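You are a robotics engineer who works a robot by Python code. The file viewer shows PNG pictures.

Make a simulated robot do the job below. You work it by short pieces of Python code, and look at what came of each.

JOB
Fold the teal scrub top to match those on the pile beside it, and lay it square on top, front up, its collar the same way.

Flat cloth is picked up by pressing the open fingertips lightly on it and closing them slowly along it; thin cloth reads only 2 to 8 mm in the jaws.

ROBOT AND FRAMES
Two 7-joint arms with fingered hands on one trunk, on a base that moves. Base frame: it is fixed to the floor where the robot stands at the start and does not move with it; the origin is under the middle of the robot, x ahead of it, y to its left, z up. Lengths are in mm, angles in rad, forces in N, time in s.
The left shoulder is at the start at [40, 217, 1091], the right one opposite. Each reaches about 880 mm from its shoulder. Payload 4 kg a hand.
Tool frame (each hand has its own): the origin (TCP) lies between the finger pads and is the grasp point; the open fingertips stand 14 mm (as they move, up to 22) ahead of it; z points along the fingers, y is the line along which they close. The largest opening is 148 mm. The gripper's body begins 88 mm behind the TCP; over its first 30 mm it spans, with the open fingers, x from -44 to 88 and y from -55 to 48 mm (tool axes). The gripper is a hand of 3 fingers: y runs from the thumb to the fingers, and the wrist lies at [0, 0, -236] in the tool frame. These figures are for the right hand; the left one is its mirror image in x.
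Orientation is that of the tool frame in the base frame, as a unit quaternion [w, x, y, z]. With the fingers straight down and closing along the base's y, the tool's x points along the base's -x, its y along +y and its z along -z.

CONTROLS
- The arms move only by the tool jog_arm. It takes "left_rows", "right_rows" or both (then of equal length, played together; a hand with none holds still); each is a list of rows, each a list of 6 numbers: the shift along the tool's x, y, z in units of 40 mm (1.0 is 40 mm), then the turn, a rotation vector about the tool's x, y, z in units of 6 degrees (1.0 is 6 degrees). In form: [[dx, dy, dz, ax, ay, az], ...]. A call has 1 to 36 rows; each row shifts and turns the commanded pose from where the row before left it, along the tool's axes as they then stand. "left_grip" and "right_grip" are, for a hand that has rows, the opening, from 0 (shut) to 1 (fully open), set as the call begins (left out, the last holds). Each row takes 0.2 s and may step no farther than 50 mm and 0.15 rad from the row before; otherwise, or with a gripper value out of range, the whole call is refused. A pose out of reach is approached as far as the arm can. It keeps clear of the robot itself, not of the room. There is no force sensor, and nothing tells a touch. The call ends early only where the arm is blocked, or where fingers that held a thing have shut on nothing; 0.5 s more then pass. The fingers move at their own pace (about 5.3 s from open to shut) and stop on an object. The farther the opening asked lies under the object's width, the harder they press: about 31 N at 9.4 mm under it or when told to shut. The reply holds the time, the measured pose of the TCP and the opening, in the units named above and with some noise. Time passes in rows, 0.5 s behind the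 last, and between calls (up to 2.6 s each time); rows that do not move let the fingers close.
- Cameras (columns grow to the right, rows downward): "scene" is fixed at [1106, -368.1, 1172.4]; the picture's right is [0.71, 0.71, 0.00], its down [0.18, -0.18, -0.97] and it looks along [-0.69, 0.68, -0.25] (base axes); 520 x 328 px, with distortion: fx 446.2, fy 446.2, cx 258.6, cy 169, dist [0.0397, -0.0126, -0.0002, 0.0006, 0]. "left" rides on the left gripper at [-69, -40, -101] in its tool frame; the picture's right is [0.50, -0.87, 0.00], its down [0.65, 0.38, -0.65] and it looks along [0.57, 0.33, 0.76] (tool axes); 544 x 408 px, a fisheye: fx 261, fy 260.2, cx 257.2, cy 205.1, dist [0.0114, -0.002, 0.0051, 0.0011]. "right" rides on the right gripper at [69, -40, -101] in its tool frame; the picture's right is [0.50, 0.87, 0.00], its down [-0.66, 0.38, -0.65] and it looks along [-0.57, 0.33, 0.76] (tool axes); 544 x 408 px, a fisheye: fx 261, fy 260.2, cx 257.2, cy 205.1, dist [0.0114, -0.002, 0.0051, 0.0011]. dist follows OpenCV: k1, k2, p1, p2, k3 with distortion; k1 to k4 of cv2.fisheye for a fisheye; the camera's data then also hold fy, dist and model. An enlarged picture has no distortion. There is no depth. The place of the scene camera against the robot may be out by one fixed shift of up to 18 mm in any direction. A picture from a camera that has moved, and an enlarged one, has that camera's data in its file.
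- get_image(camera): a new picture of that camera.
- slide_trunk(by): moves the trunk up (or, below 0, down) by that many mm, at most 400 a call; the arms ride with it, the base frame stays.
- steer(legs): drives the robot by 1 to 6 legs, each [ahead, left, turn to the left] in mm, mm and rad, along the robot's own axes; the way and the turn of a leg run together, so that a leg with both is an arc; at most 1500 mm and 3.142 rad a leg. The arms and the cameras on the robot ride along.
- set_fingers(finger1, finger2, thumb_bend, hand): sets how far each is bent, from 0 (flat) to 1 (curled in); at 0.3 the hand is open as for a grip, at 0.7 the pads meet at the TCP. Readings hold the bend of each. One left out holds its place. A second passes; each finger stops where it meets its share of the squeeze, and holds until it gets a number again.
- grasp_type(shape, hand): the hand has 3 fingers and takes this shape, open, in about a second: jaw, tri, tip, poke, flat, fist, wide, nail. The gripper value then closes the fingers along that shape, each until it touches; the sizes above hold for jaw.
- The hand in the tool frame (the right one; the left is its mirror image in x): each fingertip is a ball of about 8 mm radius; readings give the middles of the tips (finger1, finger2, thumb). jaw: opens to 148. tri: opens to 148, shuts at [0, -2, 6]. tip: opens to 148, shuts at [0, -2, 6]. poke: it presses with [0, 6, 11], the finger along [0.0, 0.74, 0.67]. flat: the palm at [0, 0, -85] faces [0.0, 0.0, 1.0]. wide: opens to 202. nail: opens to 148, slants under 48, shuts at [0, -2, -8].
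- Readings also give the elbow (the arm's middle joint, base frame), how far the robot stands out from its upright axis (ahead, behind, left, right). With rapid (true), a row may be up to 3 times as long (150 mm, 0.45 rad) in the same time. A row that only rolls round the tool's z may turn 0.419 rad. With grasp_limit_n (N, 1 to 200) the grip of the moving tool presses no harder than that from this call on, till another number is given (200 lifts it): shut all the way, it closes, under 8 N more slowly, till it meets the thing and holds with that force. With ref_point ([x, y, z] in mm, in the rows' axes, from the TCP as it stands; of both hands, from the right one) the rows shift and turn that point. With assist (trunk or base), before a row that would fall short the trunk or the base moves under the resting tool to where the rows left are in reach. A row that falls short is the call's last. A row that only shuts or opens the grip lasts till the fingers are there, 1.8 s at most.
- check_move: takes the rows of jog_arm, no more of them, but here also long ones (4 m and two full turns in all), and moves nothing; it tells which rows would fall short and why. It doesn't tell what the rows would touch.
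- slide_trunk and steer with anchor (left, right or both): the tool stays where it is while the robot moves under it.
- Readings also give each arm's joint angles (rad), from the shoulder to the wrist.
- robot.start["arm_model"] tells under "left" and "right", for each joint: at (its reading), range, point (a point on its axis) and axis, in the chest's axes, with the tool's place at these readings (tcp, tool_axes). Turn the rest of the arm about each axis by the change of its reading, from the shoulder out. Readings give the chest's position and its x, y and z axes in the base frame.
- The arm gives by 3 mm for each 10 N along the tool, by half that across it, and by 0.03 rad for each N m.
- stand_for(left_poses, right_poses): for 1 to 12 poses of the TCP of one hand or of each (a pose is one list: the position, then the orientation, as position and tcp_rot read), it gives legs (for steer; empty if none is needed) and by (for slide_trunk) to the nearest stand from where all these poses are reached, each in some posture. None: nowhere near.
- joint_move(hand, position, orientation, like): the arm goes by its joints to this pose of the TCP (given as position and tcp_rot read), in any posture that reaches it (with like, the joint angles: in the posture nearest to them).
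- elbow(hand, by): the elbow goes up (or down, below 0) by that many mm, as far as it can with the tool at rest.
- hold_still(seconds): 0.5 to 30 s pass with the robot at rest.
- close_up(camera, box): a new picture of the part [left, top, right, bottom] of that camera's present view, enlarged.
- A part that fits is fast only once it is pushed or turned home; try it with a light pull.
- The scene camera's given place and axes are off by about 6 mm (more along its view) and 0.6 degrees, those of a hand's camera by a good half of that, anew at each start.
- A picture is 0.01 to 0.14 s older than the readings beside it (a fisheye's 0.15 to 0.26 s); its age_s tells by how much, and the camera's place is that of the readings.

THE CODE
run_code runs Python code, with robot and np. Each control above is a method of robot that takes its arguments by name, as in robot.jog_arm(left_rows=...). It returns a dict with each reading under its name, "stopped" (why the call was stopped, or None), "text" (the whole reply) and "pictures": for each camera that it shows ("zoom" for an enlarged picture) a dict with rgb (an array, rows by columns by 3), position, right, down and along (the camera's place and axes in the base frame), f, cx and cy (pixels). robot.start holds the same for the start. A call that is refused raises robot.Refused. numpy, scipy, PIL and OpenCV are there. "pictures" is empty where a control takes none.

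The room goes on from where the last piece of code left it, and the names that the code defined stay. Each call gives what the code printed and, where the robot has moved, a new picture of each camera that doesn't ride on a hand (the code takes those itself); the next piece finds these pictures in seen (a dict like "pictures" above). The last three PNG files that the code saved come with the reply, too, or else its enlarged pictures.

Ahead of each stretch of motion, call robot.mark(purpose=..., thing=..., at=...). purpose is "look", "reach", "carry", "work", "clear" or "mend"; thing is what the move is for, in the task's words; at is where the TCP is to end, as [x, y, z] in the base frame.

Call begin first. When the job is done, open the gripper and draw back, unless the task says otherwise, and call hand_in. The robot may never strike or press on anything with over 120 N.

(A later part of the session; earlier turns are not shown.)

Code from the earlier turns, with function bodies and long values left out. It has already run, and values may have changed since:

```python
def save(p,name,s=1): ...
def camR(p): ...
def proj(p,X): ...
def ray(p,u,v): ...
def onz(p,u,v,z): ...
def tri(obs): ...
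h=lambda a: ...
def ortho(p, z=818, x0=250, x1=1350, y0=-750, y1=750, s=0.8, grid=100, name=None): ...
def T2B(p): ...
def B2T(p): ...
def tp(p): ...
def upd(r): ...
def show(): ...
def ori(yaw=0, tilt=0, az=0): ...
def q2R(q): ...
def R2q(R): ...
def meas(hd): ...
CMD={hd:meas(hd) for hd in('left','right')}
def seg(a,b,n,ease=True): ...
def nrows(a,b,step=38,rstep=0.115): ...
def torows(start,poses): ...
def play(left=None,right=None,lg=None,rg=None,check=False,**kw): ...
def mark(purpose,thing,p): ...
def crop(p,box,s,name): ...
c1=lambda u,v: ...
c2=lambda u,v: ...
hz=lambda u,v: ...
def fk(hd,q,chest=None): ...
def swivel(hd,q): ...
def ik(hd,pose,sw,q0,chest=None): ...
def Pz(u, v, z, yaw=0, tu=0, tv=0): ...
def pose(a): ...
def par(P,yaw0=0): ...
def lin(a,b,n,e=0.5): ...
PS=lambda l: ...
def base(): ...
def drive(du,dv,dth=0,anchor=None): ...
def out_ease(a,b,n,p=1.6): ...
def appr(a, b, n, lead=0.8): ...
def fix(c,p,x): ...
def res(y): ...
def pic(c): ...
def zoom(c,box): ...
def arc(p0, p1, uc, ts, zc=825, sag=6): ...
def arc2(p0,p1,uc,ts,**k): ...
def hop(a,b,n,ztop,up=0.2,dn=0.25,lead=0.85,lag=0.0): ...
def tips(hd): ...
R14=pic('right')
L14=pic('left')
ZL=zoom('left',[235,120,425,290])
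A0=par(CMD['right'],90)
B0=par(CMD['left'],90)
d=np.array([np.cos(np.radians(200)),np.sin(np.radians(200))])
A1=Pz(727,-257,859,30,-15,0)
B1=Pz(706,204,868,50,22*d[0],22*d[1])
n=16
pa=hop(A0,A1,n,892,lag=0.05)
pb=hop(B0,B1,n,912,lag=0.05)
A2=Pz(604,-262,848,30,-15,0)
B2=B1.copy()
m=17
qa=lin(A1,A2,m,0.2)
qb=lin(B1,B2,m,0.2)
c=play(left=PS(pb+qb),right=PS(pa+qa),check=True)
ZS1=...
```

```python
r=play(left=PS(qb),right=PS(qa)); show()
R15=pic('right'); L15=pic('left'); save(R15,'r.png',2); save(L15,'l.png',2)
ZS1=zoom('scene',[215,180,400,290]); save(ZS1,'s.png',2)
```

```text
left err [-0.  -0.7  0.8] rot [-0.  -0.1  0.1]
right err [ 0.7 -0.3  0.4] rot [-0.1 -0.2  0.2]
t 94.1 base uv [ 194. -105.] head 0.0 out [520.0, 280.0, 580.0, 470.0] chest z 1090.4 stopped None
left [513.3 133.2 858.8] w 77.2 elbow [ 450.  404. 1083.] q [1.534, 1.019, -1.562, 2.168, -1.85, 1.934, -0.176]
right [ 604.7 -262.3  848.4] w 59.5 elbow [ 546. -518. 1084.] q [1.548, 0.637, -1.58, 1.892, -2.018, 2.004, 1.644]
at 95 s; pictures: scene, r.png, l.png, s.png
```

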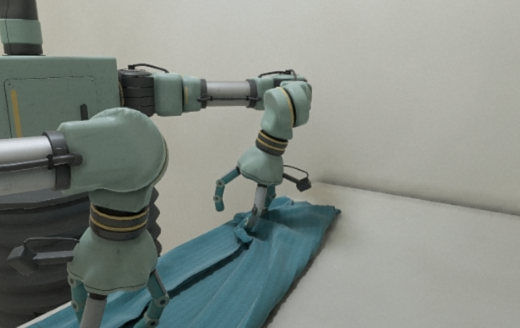

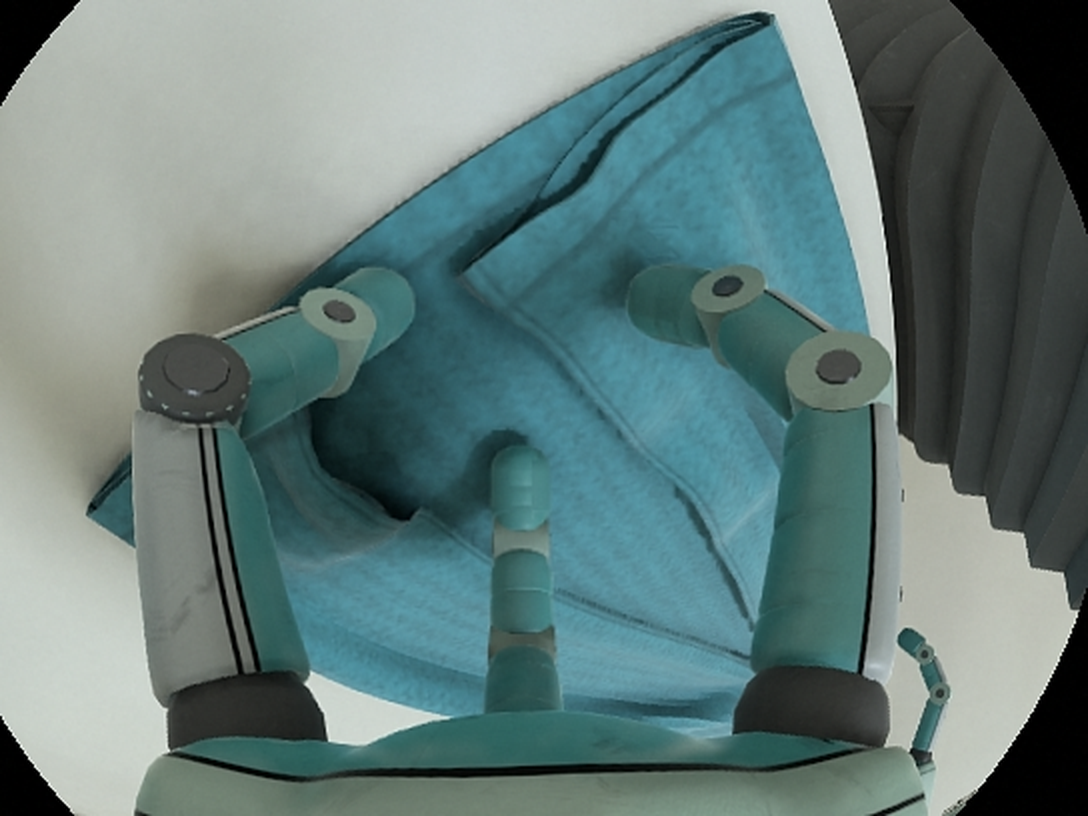

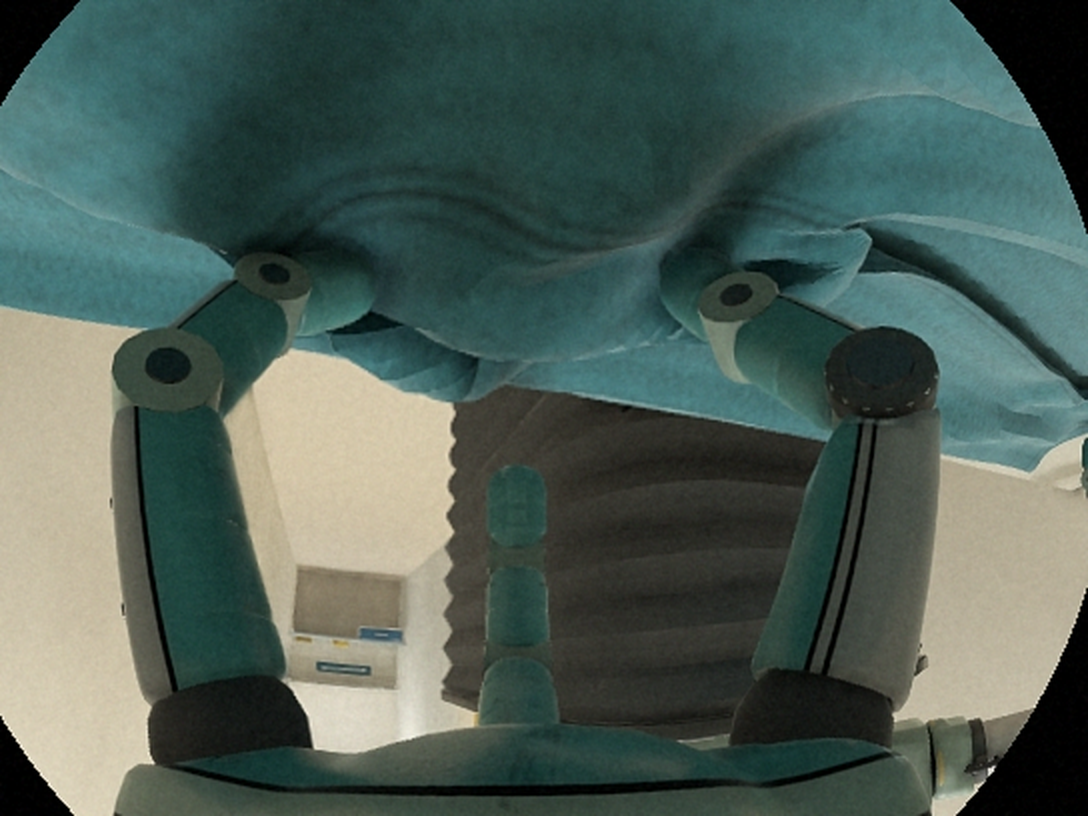

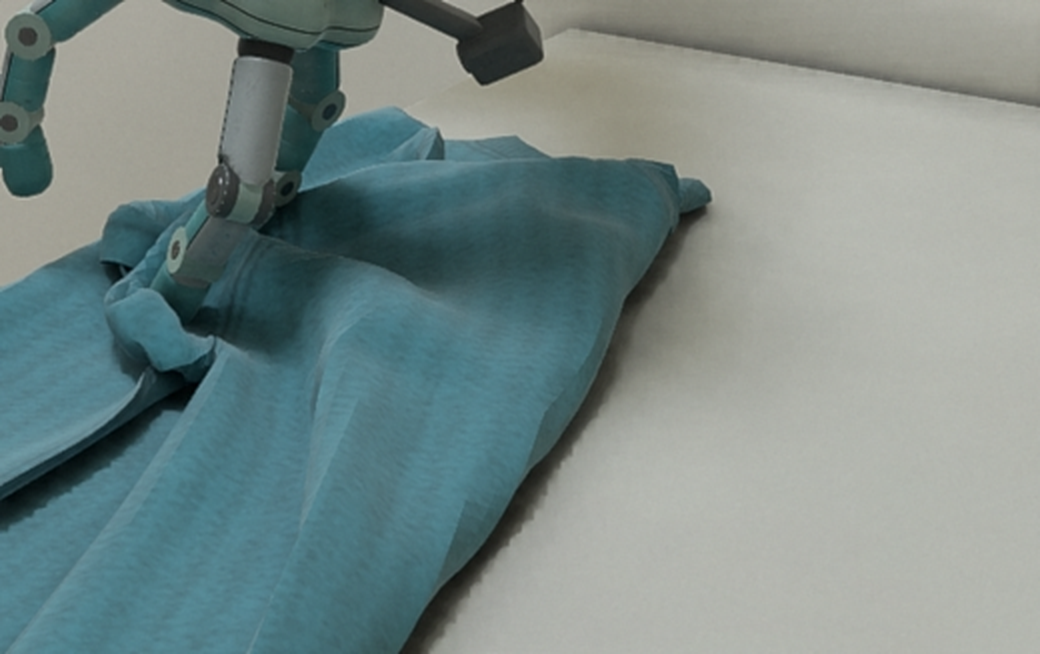

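```python
mark('mend','scrub top: far sleeve',[600,170,990])
A0=par(CMD['right'],30); B0=par(CMD['left'],50)
A1=Pz(610,-190,950,30,0,0); B1=Pz(600,190,985,75,0,0)
n=10
pa=lin(A0,A1,n,0.5); pb=lin(B0,B1,n,0.5)
for p,a,b in((pa,A0,A1),(pb,B0,B1)):
    for i,x in enumerate(p):
        t=(i+1)/n; s=t*t*(3-2*t); s2=s**1.5
        x[:]=a+(b-a)*s2; x[2]=a[2]+(b[2]-a[2])*np.sin(np.pi/2*t)
r=play(left=PS(pb),right=PS(pa)); show()
R16=pic('right'); L16=pic('left'); save(L16,'l.png',2)
ortho(L16,z=835,x0=400,x1=850,y0=-330,y1=430,s=1.5,grid=50,name='o1.png')
ZS1=zoom('scene',[215,180,400,290]); save(ZS1,'s.png',2)
```

```text
left err [-0.2  0.   0. ] rot [0.  0.  0.3]
right err [-0.4  0.1  0.5] rot [-0.2 -0.2 -0.1]
t 97.2 base uv [ 194. -105.] head 0.0 out [490.0, 280.0, 580.0, 420.0] chest z 1090.4 stopped None
left [599.8 190.  985. ] w 77.0 elbow [ 433.  407. 1160.] q [1.897, 1.037, -1.539, 2.047, -2.061, 2.21, 0.0]
right [ 609.6 -189.9  950.5] w 59.5 elbow [ 567. -466. 1152.] q [1.742, 0.476, -1.459, 1.997, -2.059, 2.07, 1.89]
at 97 s; pictures: scene, l.png, o1.png, s.png
```

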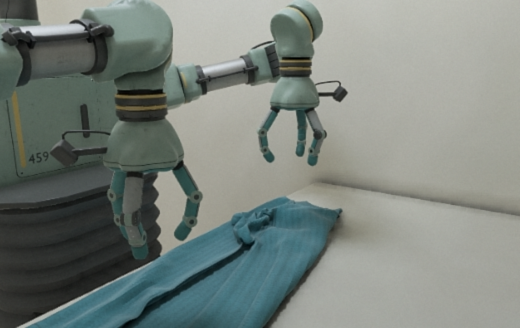

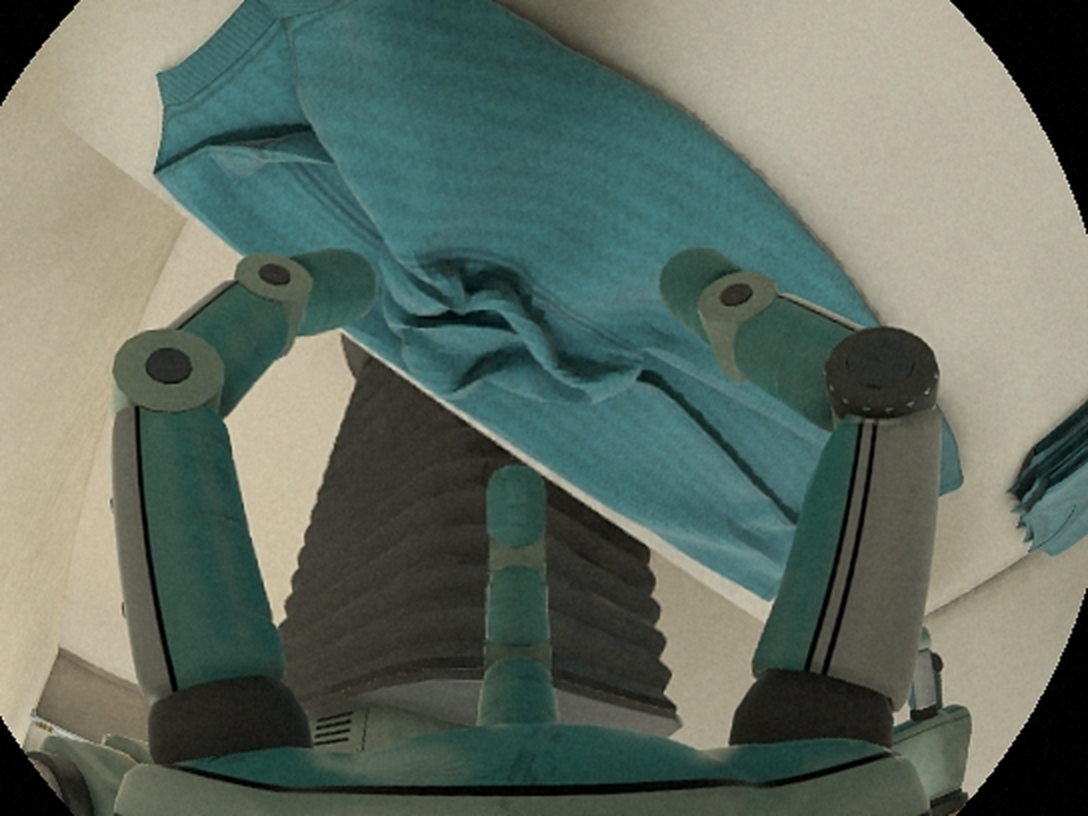

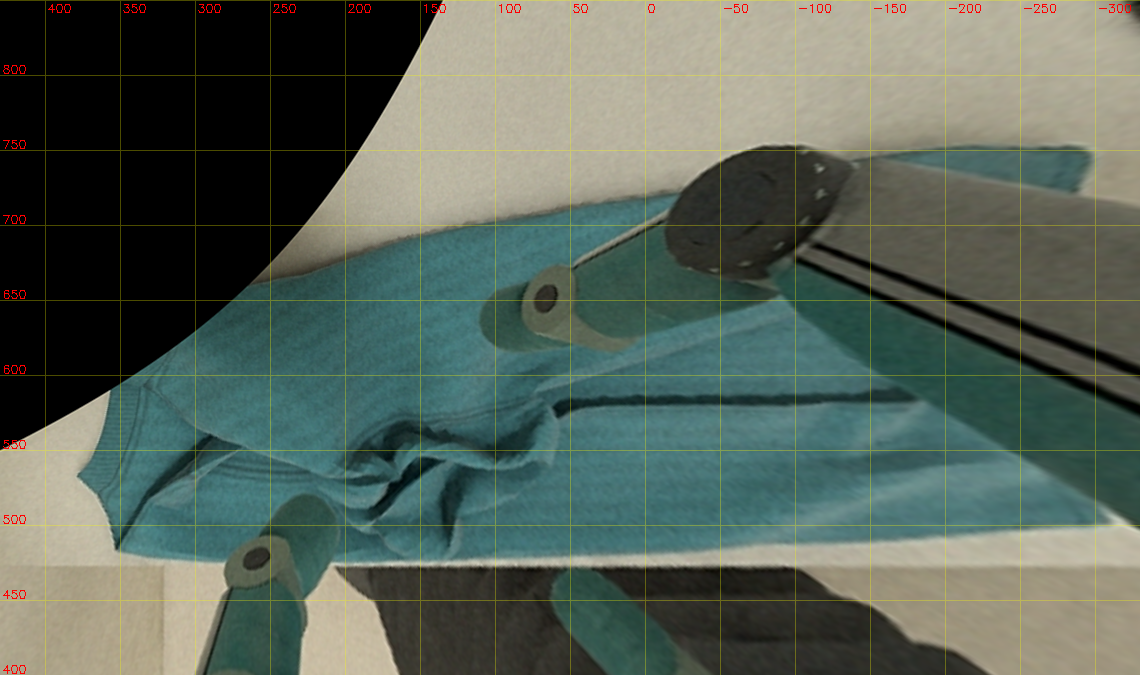

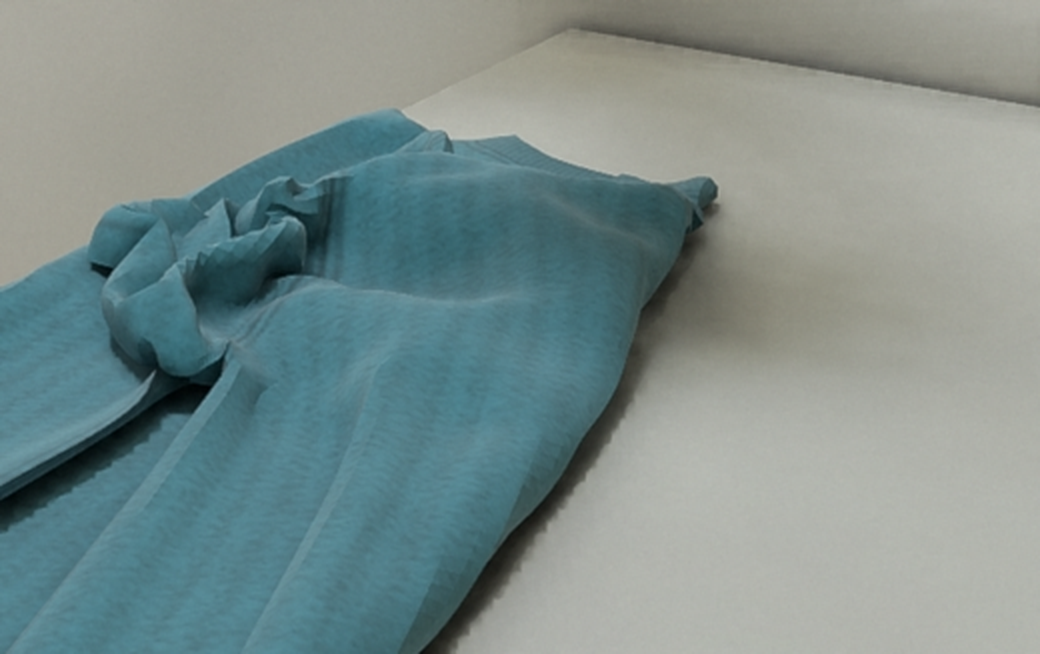

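```python
ZL=zoom('left',[180,105,340,225]); save(ZL,'l.png',2)
ZS1=zoom('scene',[222,198,292,252]); save(ZS1,'s.png',2)
uv=proj(R16,[520,130,845]); print(uv)
save(R16,'r.png',2)
```

```text
[408.94360371 266.71366479]
at 97 s; pictures: l.png, s.png, r.png
```

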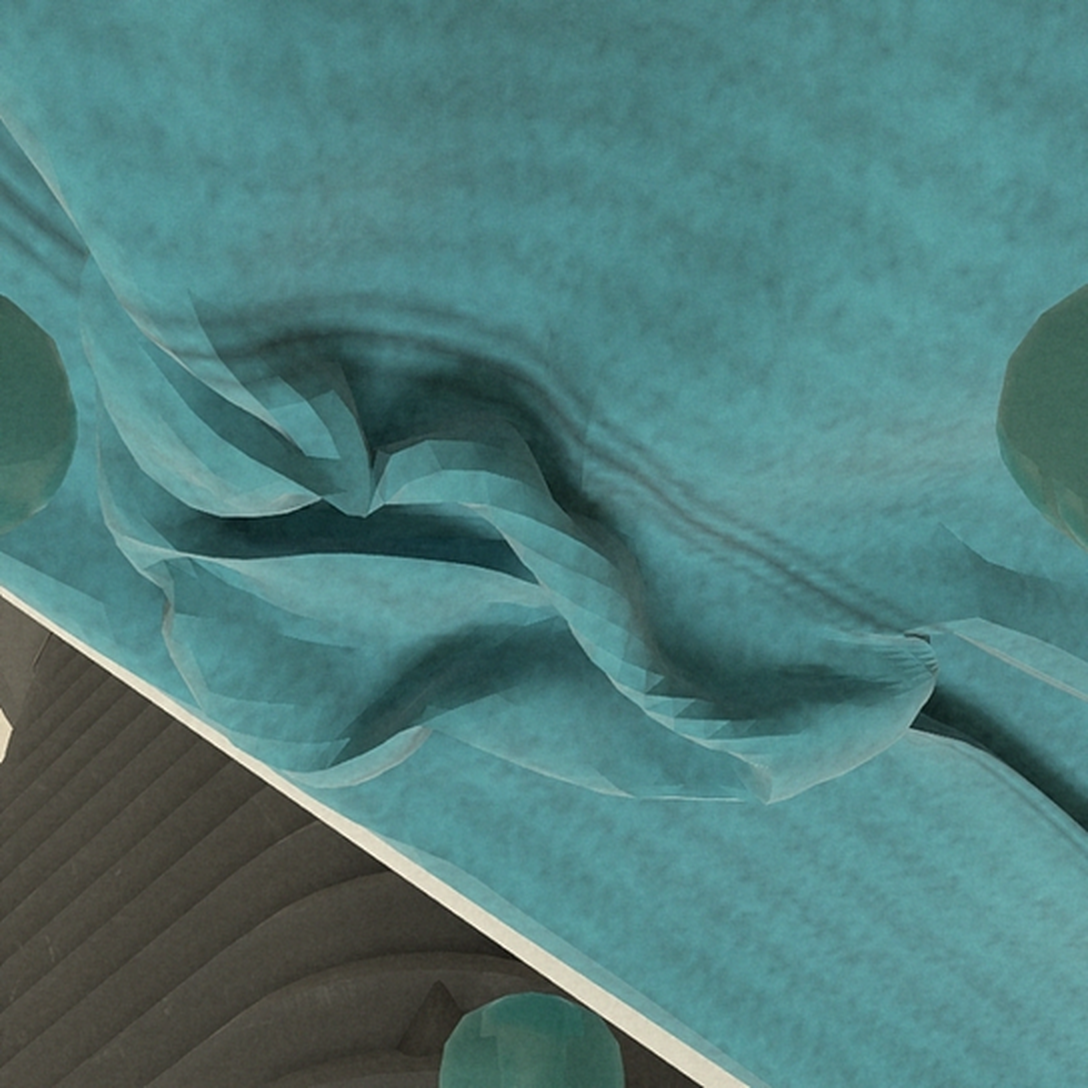

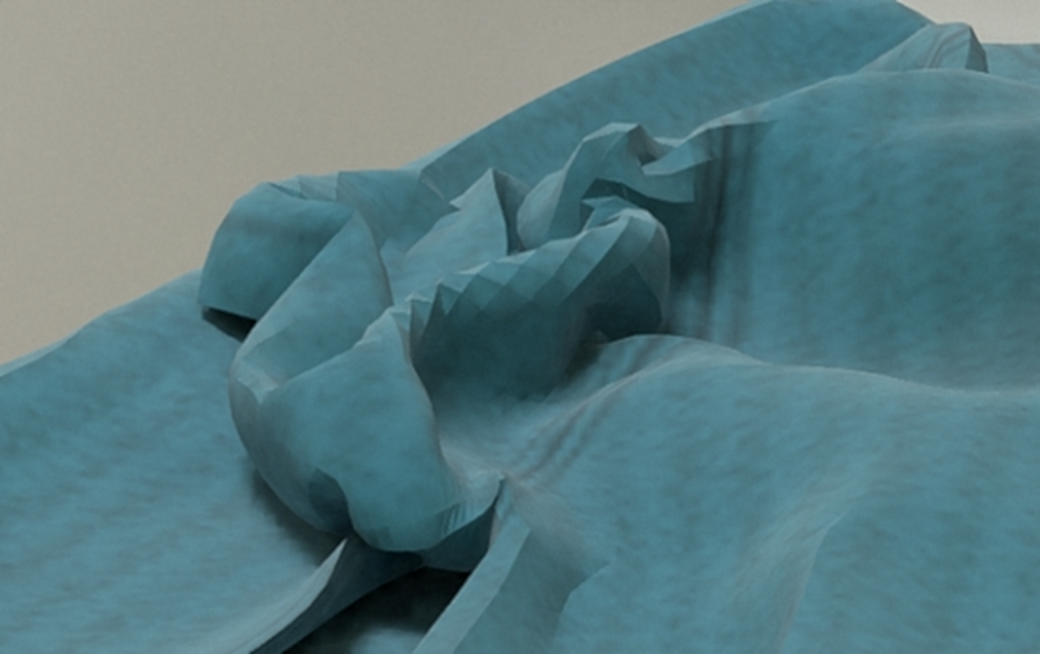

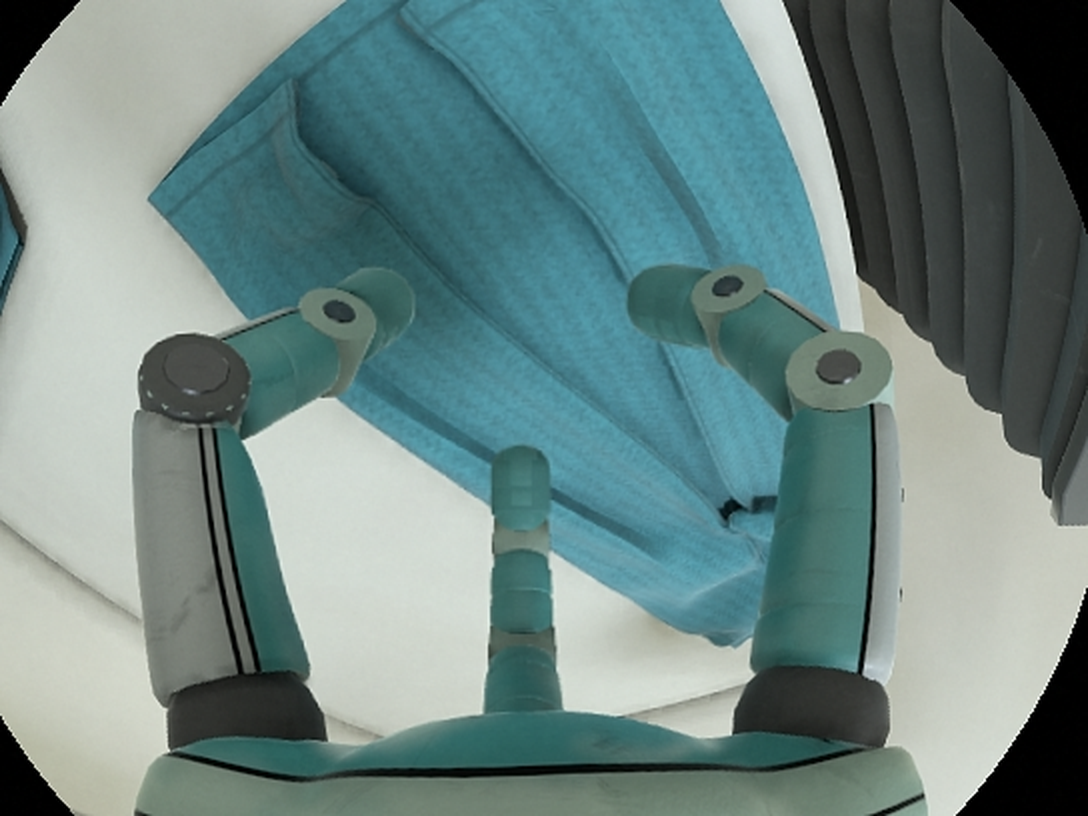

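```python
Lp={'a':(350,755),'b':(160,565),'c':(545,600),'d':(430,735),'e':(320,787),'f':(770,800),'g':(365,515),'h':(440,640),'i':(215,720),'j':(640,798)}
Sp={'1':(200,305),'2':(420,170),'3':(355,210),'4':(265,183),'5':(255,320),'6':(490,170),'7':(400,308),'8':(340,172),'9':(232,375),'10':(265,395)}
for k,a in Lp.items():
    o=[]
    for j,b in Sp.items():
        X,e=tri([(ZL,*hz(*a)),(ZS1,*hz(*b))]); er=np.linalg.norm(e[0])
        if er<14 and 825<X[2]<885: o.append((j,X.round().tolist(),round(er,1)))
    print(k,o)
ortho(ZL,z=850,x0=440,x1=640,y0=30,y1=260,s=4.5,grid=25,name='o1.png')
```

```text
a [('1', [488.0, 128.0, 835.0], np.float64(1.8)), ('3', [508.0, 141.0, 856.0], np.float64(11.8)), ('4', [499.0, 136.0, 855.0], np.float64(8.8)), ('5', [494.0, 131.0, 836.0], np.float64(9.6)), ('8', [507.0, 141.0, 860.0], np.float64(3.2)), ('9', [490.0, 128.0, 827.0], np.float64(13.1))]
b [('2', [499.0, 182.0, 844.0], np.float64(10.8)), ('6', [507.0, 185.0, 848.0], np.float64(3.7))]
c []
d [('1', [500.0, 119.0, 838.0], np.float64(13.1)), ('2', [525.0, 138.0, 866.0], np.float64(6.9)), ('3', [518.0, 133.0, 858.0], np.float64(0.4)), ('5', [505.0, 122.0, 838.0], np.float64(1.7)), ('8', [517.0, 133.0, 862.0], np.float64(8.0)), ('9', [501.0, 119.0, 829.0], np.float64(1.8)), ('10', [504.0, 120.0, 828.0], np.float64(10.0))]
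e [('1', [483.0, 130.0, 836.0], np.float64(8.2)), ('4', [494.0, 138.0, 856.0], np.float64(1.3)), ('8', [503.0, 143.0, 861.0], np.float64(13.2))]
f [('2', [560.0, 96.0, 883.0], np.float64(5.9)), ('3', [554.0, 89.0, 876.0], np.float64(12.2)), ('7', [557.0, 87.0, 866.0], np.float64(9.4)), ('9', [543.0, 71.0, 852.0], np.float64(10.9)), ('10', [546.0, 72.0, 850.0], np.float64(3.0))]
g []
h [('6', [536.0, 147.0, 863.0], np.float64(2.1)), ('7', [524.0, 137.0, 840.0], np.float64(0.5))]
i [('1', [471.0, 149.0, 825.0], np.float64(0.9)), ('4', [483.0, 156.0, 847.0], np.float64(6.1)), ('5', [477.0, 152.0, 826.0], np.float64(12.4)), ('8', [492.0, 160.0, 852.0], np.float64(5.9))]
j [('2', [546.0, 110.0, 878.0], np.float64(4.4)), ('3', [540.0, 104.0, 871.0], np.float64(2.0)), ('5', [530.0, 91.0, 853.0], np.float64(4.1)), ('8', [539.0, 104.0, 875.0], np.float64(10.3)), ('9', [527.0, 87.0, 845.0], np.float64(0.6)), ('10', [529.0, 88.0, 844.0], np.float64(7.3))]
at 97 s; pictures: o1.png
```

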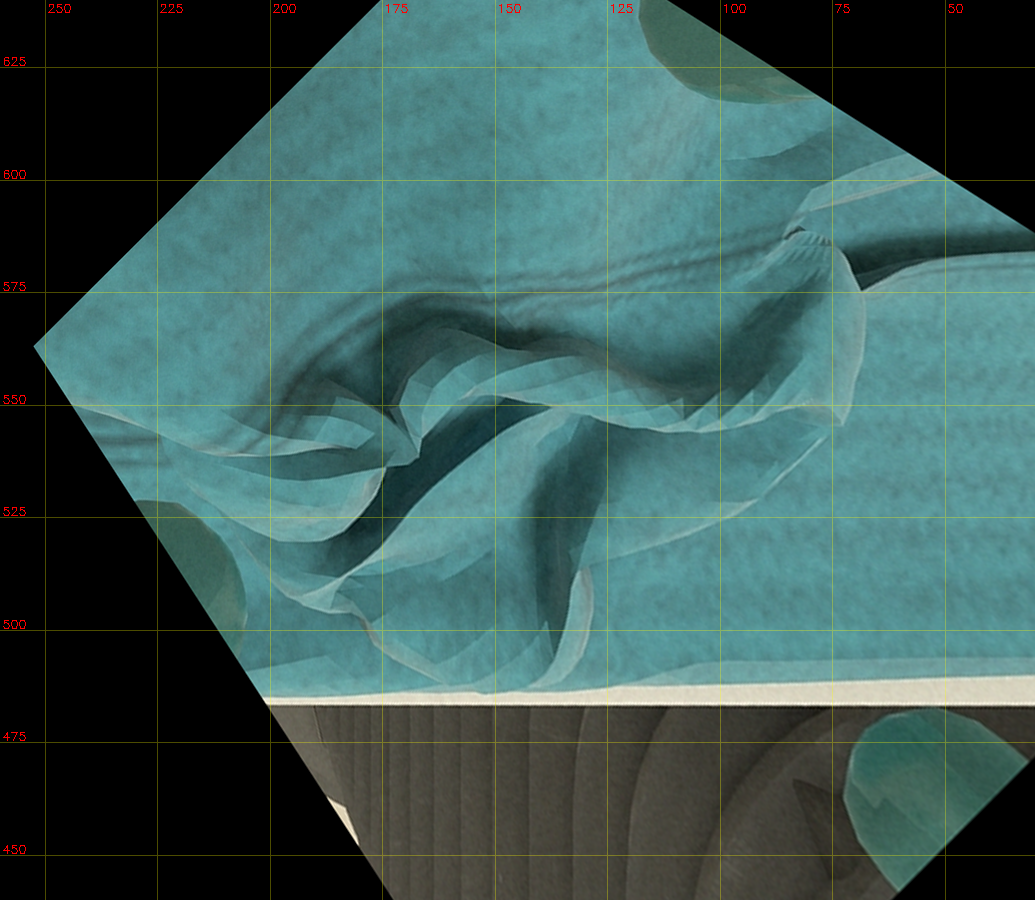

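```python
mark('mend','scrub top: take the far cuff',[503,155,854])
B0=par(CMD['left'],75); B1=Pz(503,155,854,30,0,0)
n=11
pb=appr(B0,B1,n,0.7)
r=play(left=PS(pb),lg=0.42); print(tips('left'))
save(pic('left'),'l0.png',1.5)
r=play(left=PS([B1]*4),lg=0); show()
save(zoom('left',[120,60,400,300]),'l.png',1.5); save(zoom('scene',[205,180,305,255]),'s.png',2)
```

```text
left err [-0.3  0.1  0.5] rot [ 0.1  0.1 -0.1]
[[522.3 188.2 848.8]
 [463.6 154.2 849. ]
 [522.1 120.7 848.6]]
left err [-0.3 -0.   0.6] rot [ 0.1  0.  -0.1]
t 103.5 base uv [ 194. -105.] head 0.0 out [480.0, 280.0, 600.0, 420.0] chest z 1090.8 stopped None
left [502.7 155.  854.6] w 0.0 elbow [ 423.  423. 1102.] q [1.635, 1.108, -1.644, 2.513, -2.164, 1.868, -0.243]
right [ 609.9 -189.8  950.1] w 59.5 elbow [ 567. -466. 1152.] q [1.74, 0.476, -1.461, 1.995, -2.059, 2.068, 1.888]
at 104 s; pictures: scene, l0.png, l.png, s.png
```

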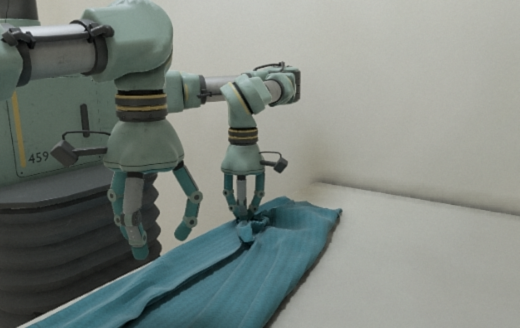

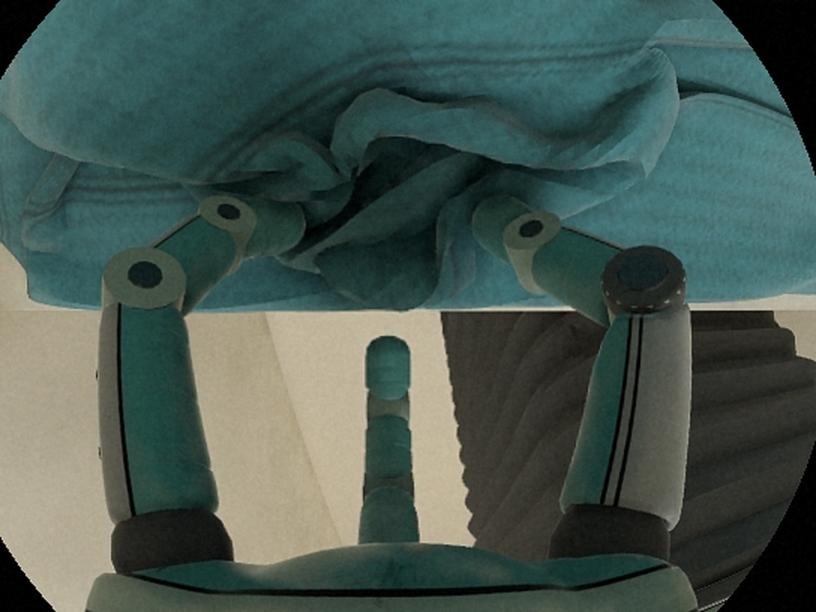

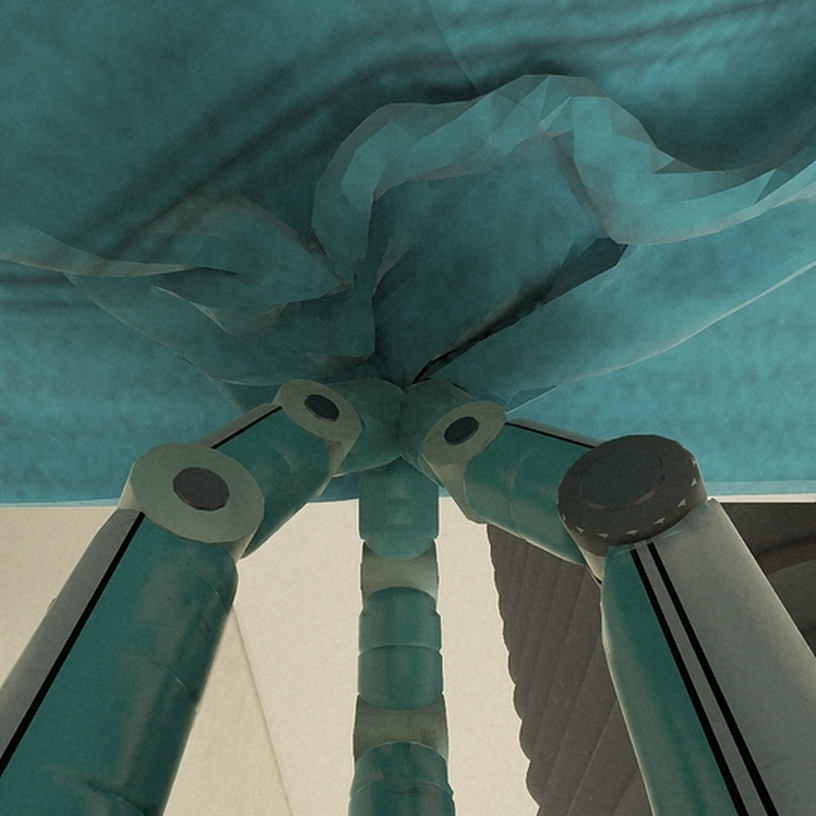

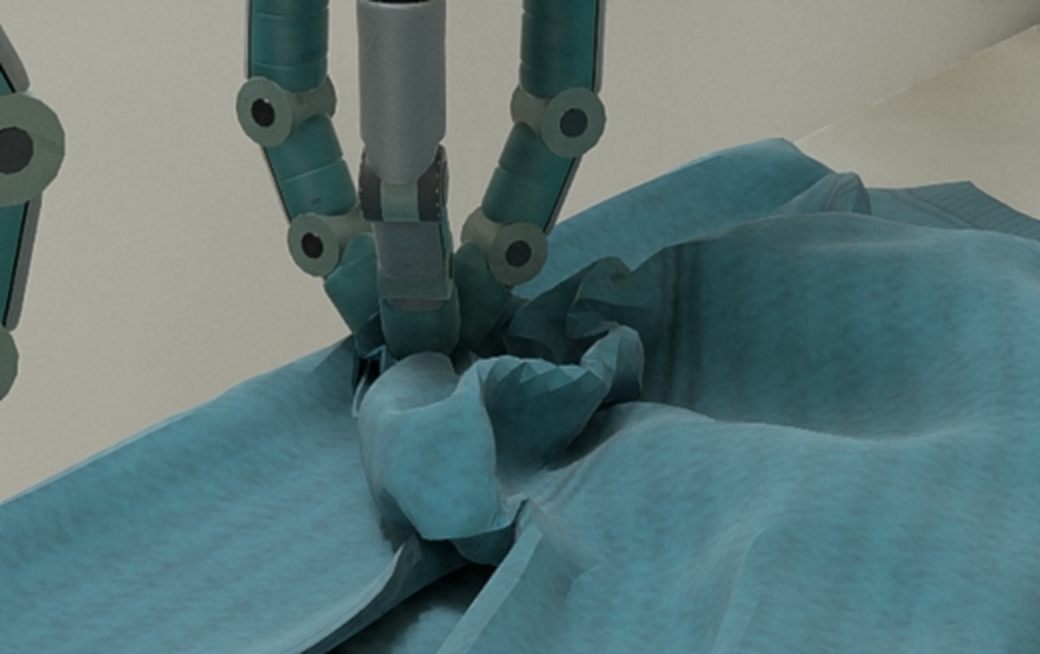

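```python
B0=par(CMD['left'],30); B1=Pz(520,165,900,30,0,0)
r=play(left=PS(lin(B0,B1,4,0.3))); show()
save(zoom('left',[120,40,400,300]),'l.png',1.5); save(zoom('scene',[205,175,305,255]),'s.png',2)
```

```text
left err [-0.6 -0.1  0.2] rot [ 0.1  0.1 -0.1]
t 104.9 base uv [ 194. -105.] head 0.0 out [480.0, 280.0, 600.0, 420.0] chest z 1090.8 stopped None
left [519.4 164.9 900.2] w 0.0 elbow [ 416.  425. 1125.] q [1.752, 1.121, -1.593, 2.433, -2.053, 1.958, -0.375]
right [ 609.9 -189.8  950.1] w 59.5 elbow [ 567. -466. 1152.] q [1.74, 0.476, -1.461, 1.995, -2.059, 2.068, 1.888]
at 105 s; pictures: scene, l.png, s.png
```

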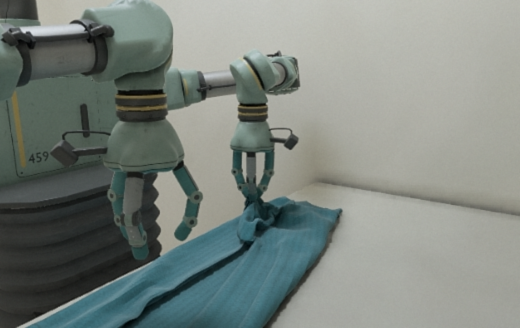

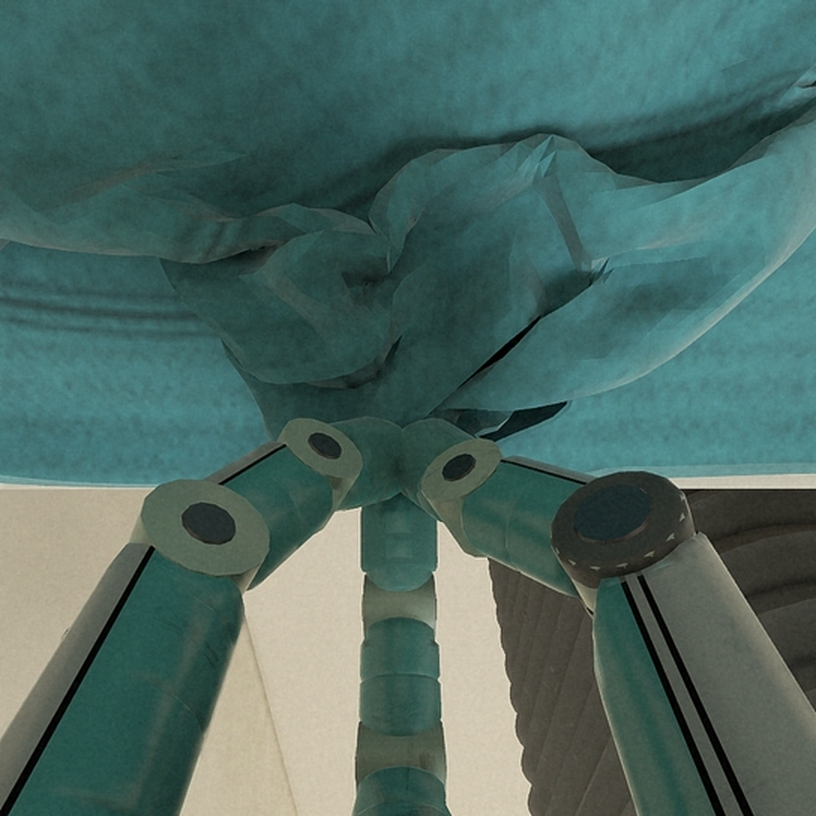

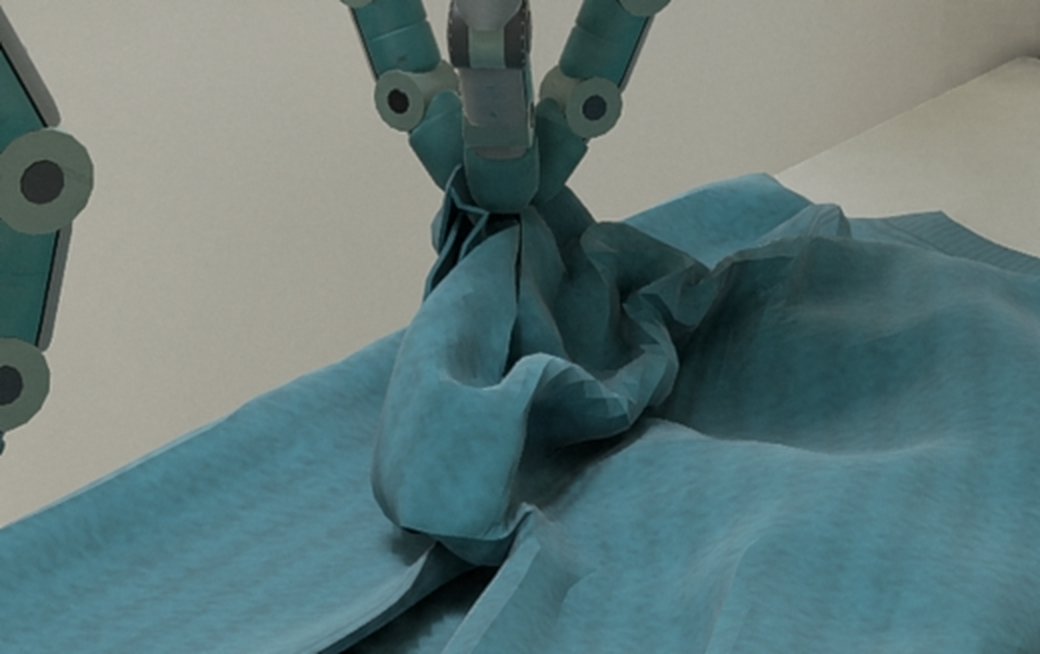

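```python
mark('mend','scrub top: raise the far flap again',[775,205,1022])
def spline(ws,n,e=0.4):
    from scipy.interpolate import CubicSpline
    W=np.array(ws); s=np.r_[0,np.cumsum(np.linalg.norm(np.diff(W[:,:3],axis=0),axis=1)+1e-3+2*np.linalg.norm(np.diff(W[:,3:],axis=0),axis=1))]; s/=s[-1]
    cs=CubicSpline(s,W,bc_type='natural'); t=np.arange(1,n+1)/n; t=(1-e)*t+e*t*t*(3-2*t)
    return list(cs(t))
B0=par(CMD['left'],30)
pb=spline([B0,Pz(580,180,1000,35,0,0),Pz(680,195,1035,45,3,0),Pz(775,205,1022,55,8,0)],14)
c=play(left=PS(pb),check=True)
if 'every row' in c['text']:
    r=play(left=PS(pb)); show()
    L17=pic('left'); save(L17,'l.png',2); save(zoom('scene',[225,120,450,300]),'s.png',2); R17=pic('right'); save(R17,'r.png',2)
```

```text
every row is in reach
left fingertips at the last pose, as now bent (base frame): [[727.0, 343.0, 1015.0], [718.0, 330.0, 1014.0], [733.0, 334.0, 1016.0]]
left err [ 0.2 -0.6  0.5] rot [ 0.1 -0.1 -0.1]
t 108.4 base uv [ 194. -105.] head 0.0 out [660.0, 280.0, 520.0, 420.0] chest z 1090.8 stopped None
left [ 775.2  204.4 1022.5] w 0.0 elbow [ 501.  338. 1191.] q [1.936, 0.757, -1.646, 1.372, -2.129, 2.065, -0.695]
right [ 609.8 -190.   950.2] w 59.5 elbow [ 567. -466. 1152.] q [1.742, 0.476, -1.459, 1.998, -2.059, 2.07, 1.892]
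at 109 s; pictures: scene, l.png, s.png, r.png
```

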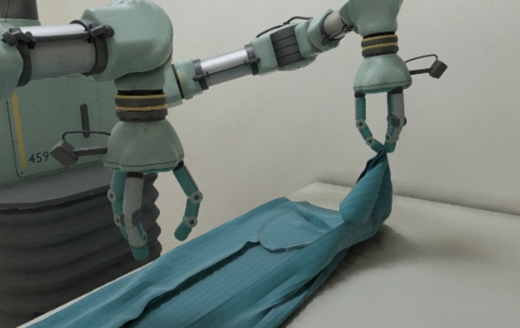

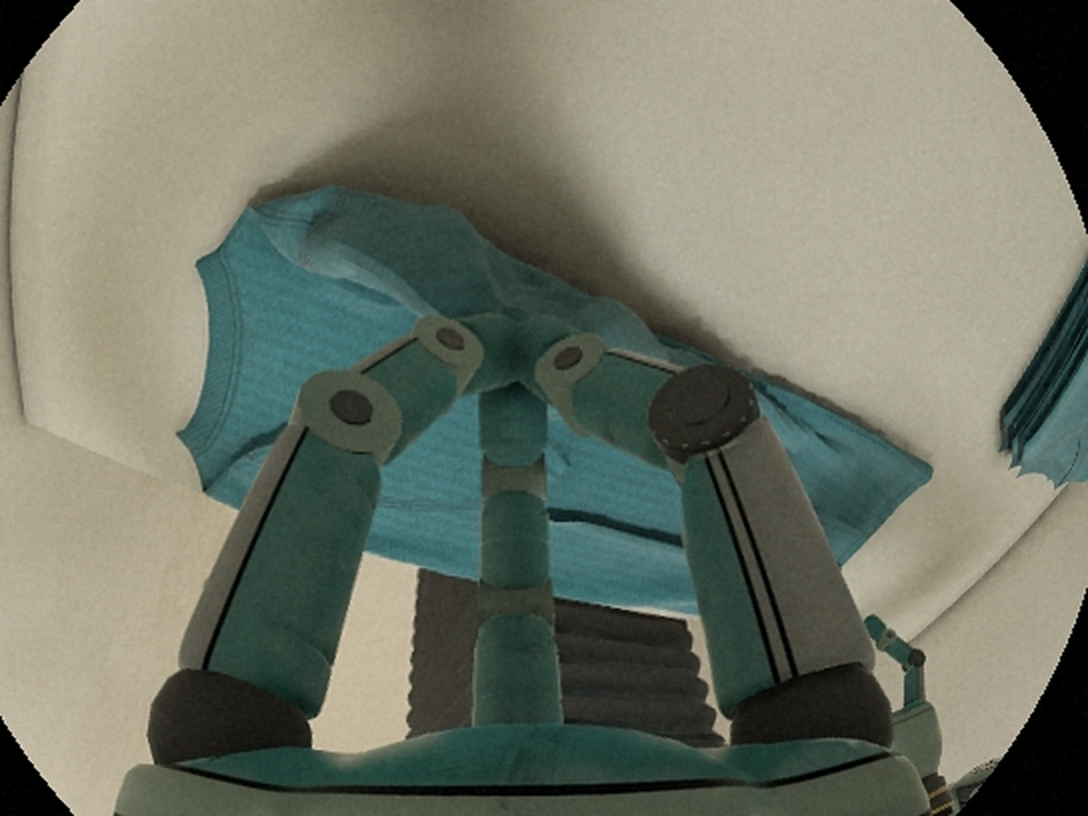

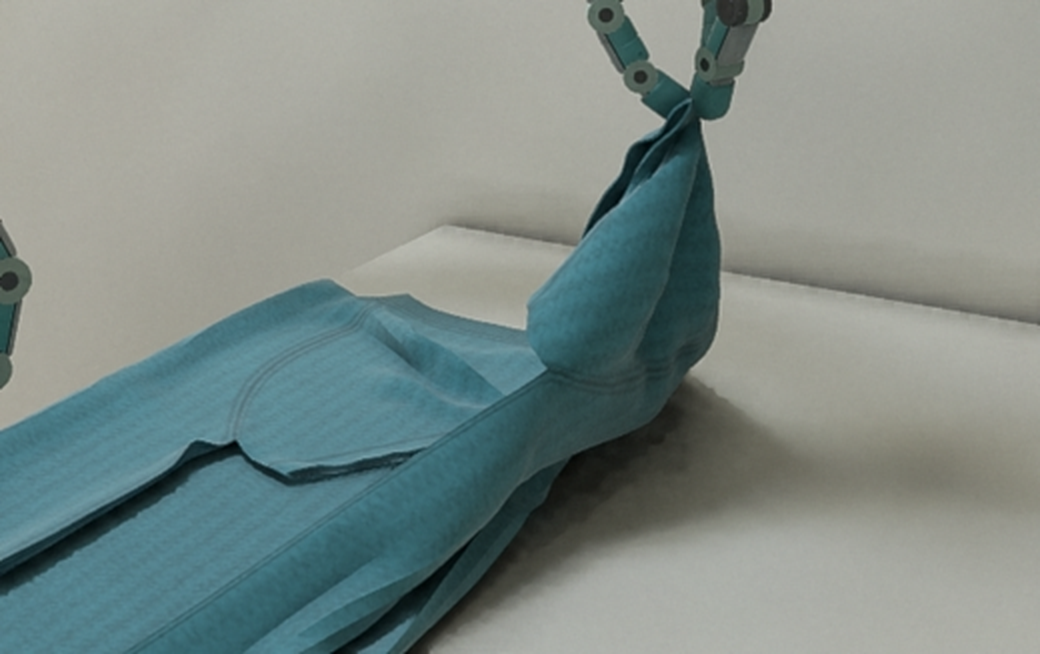

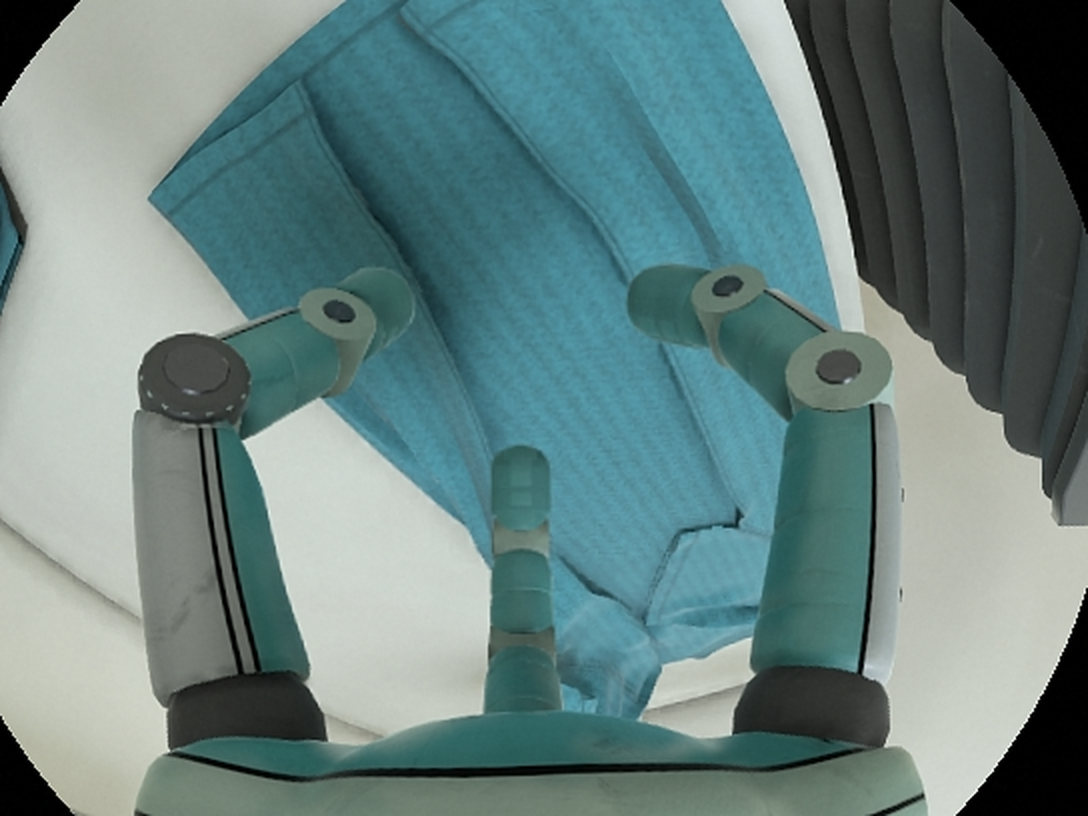

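```python
Z=zoom('scene',[320,140,420,260]); save(Z,'s.png',2.5)
ortho(L17,z=828,x0=400,x1=850,y0=-330,y1=430,s=1.5,grid=50,name='o1.png')
ZR=zoom('right',[235,250,385,370]); save(ZR,'r.png',2)
```

```text
at 109 s; pictures: s.png, o1.png, r.png
```

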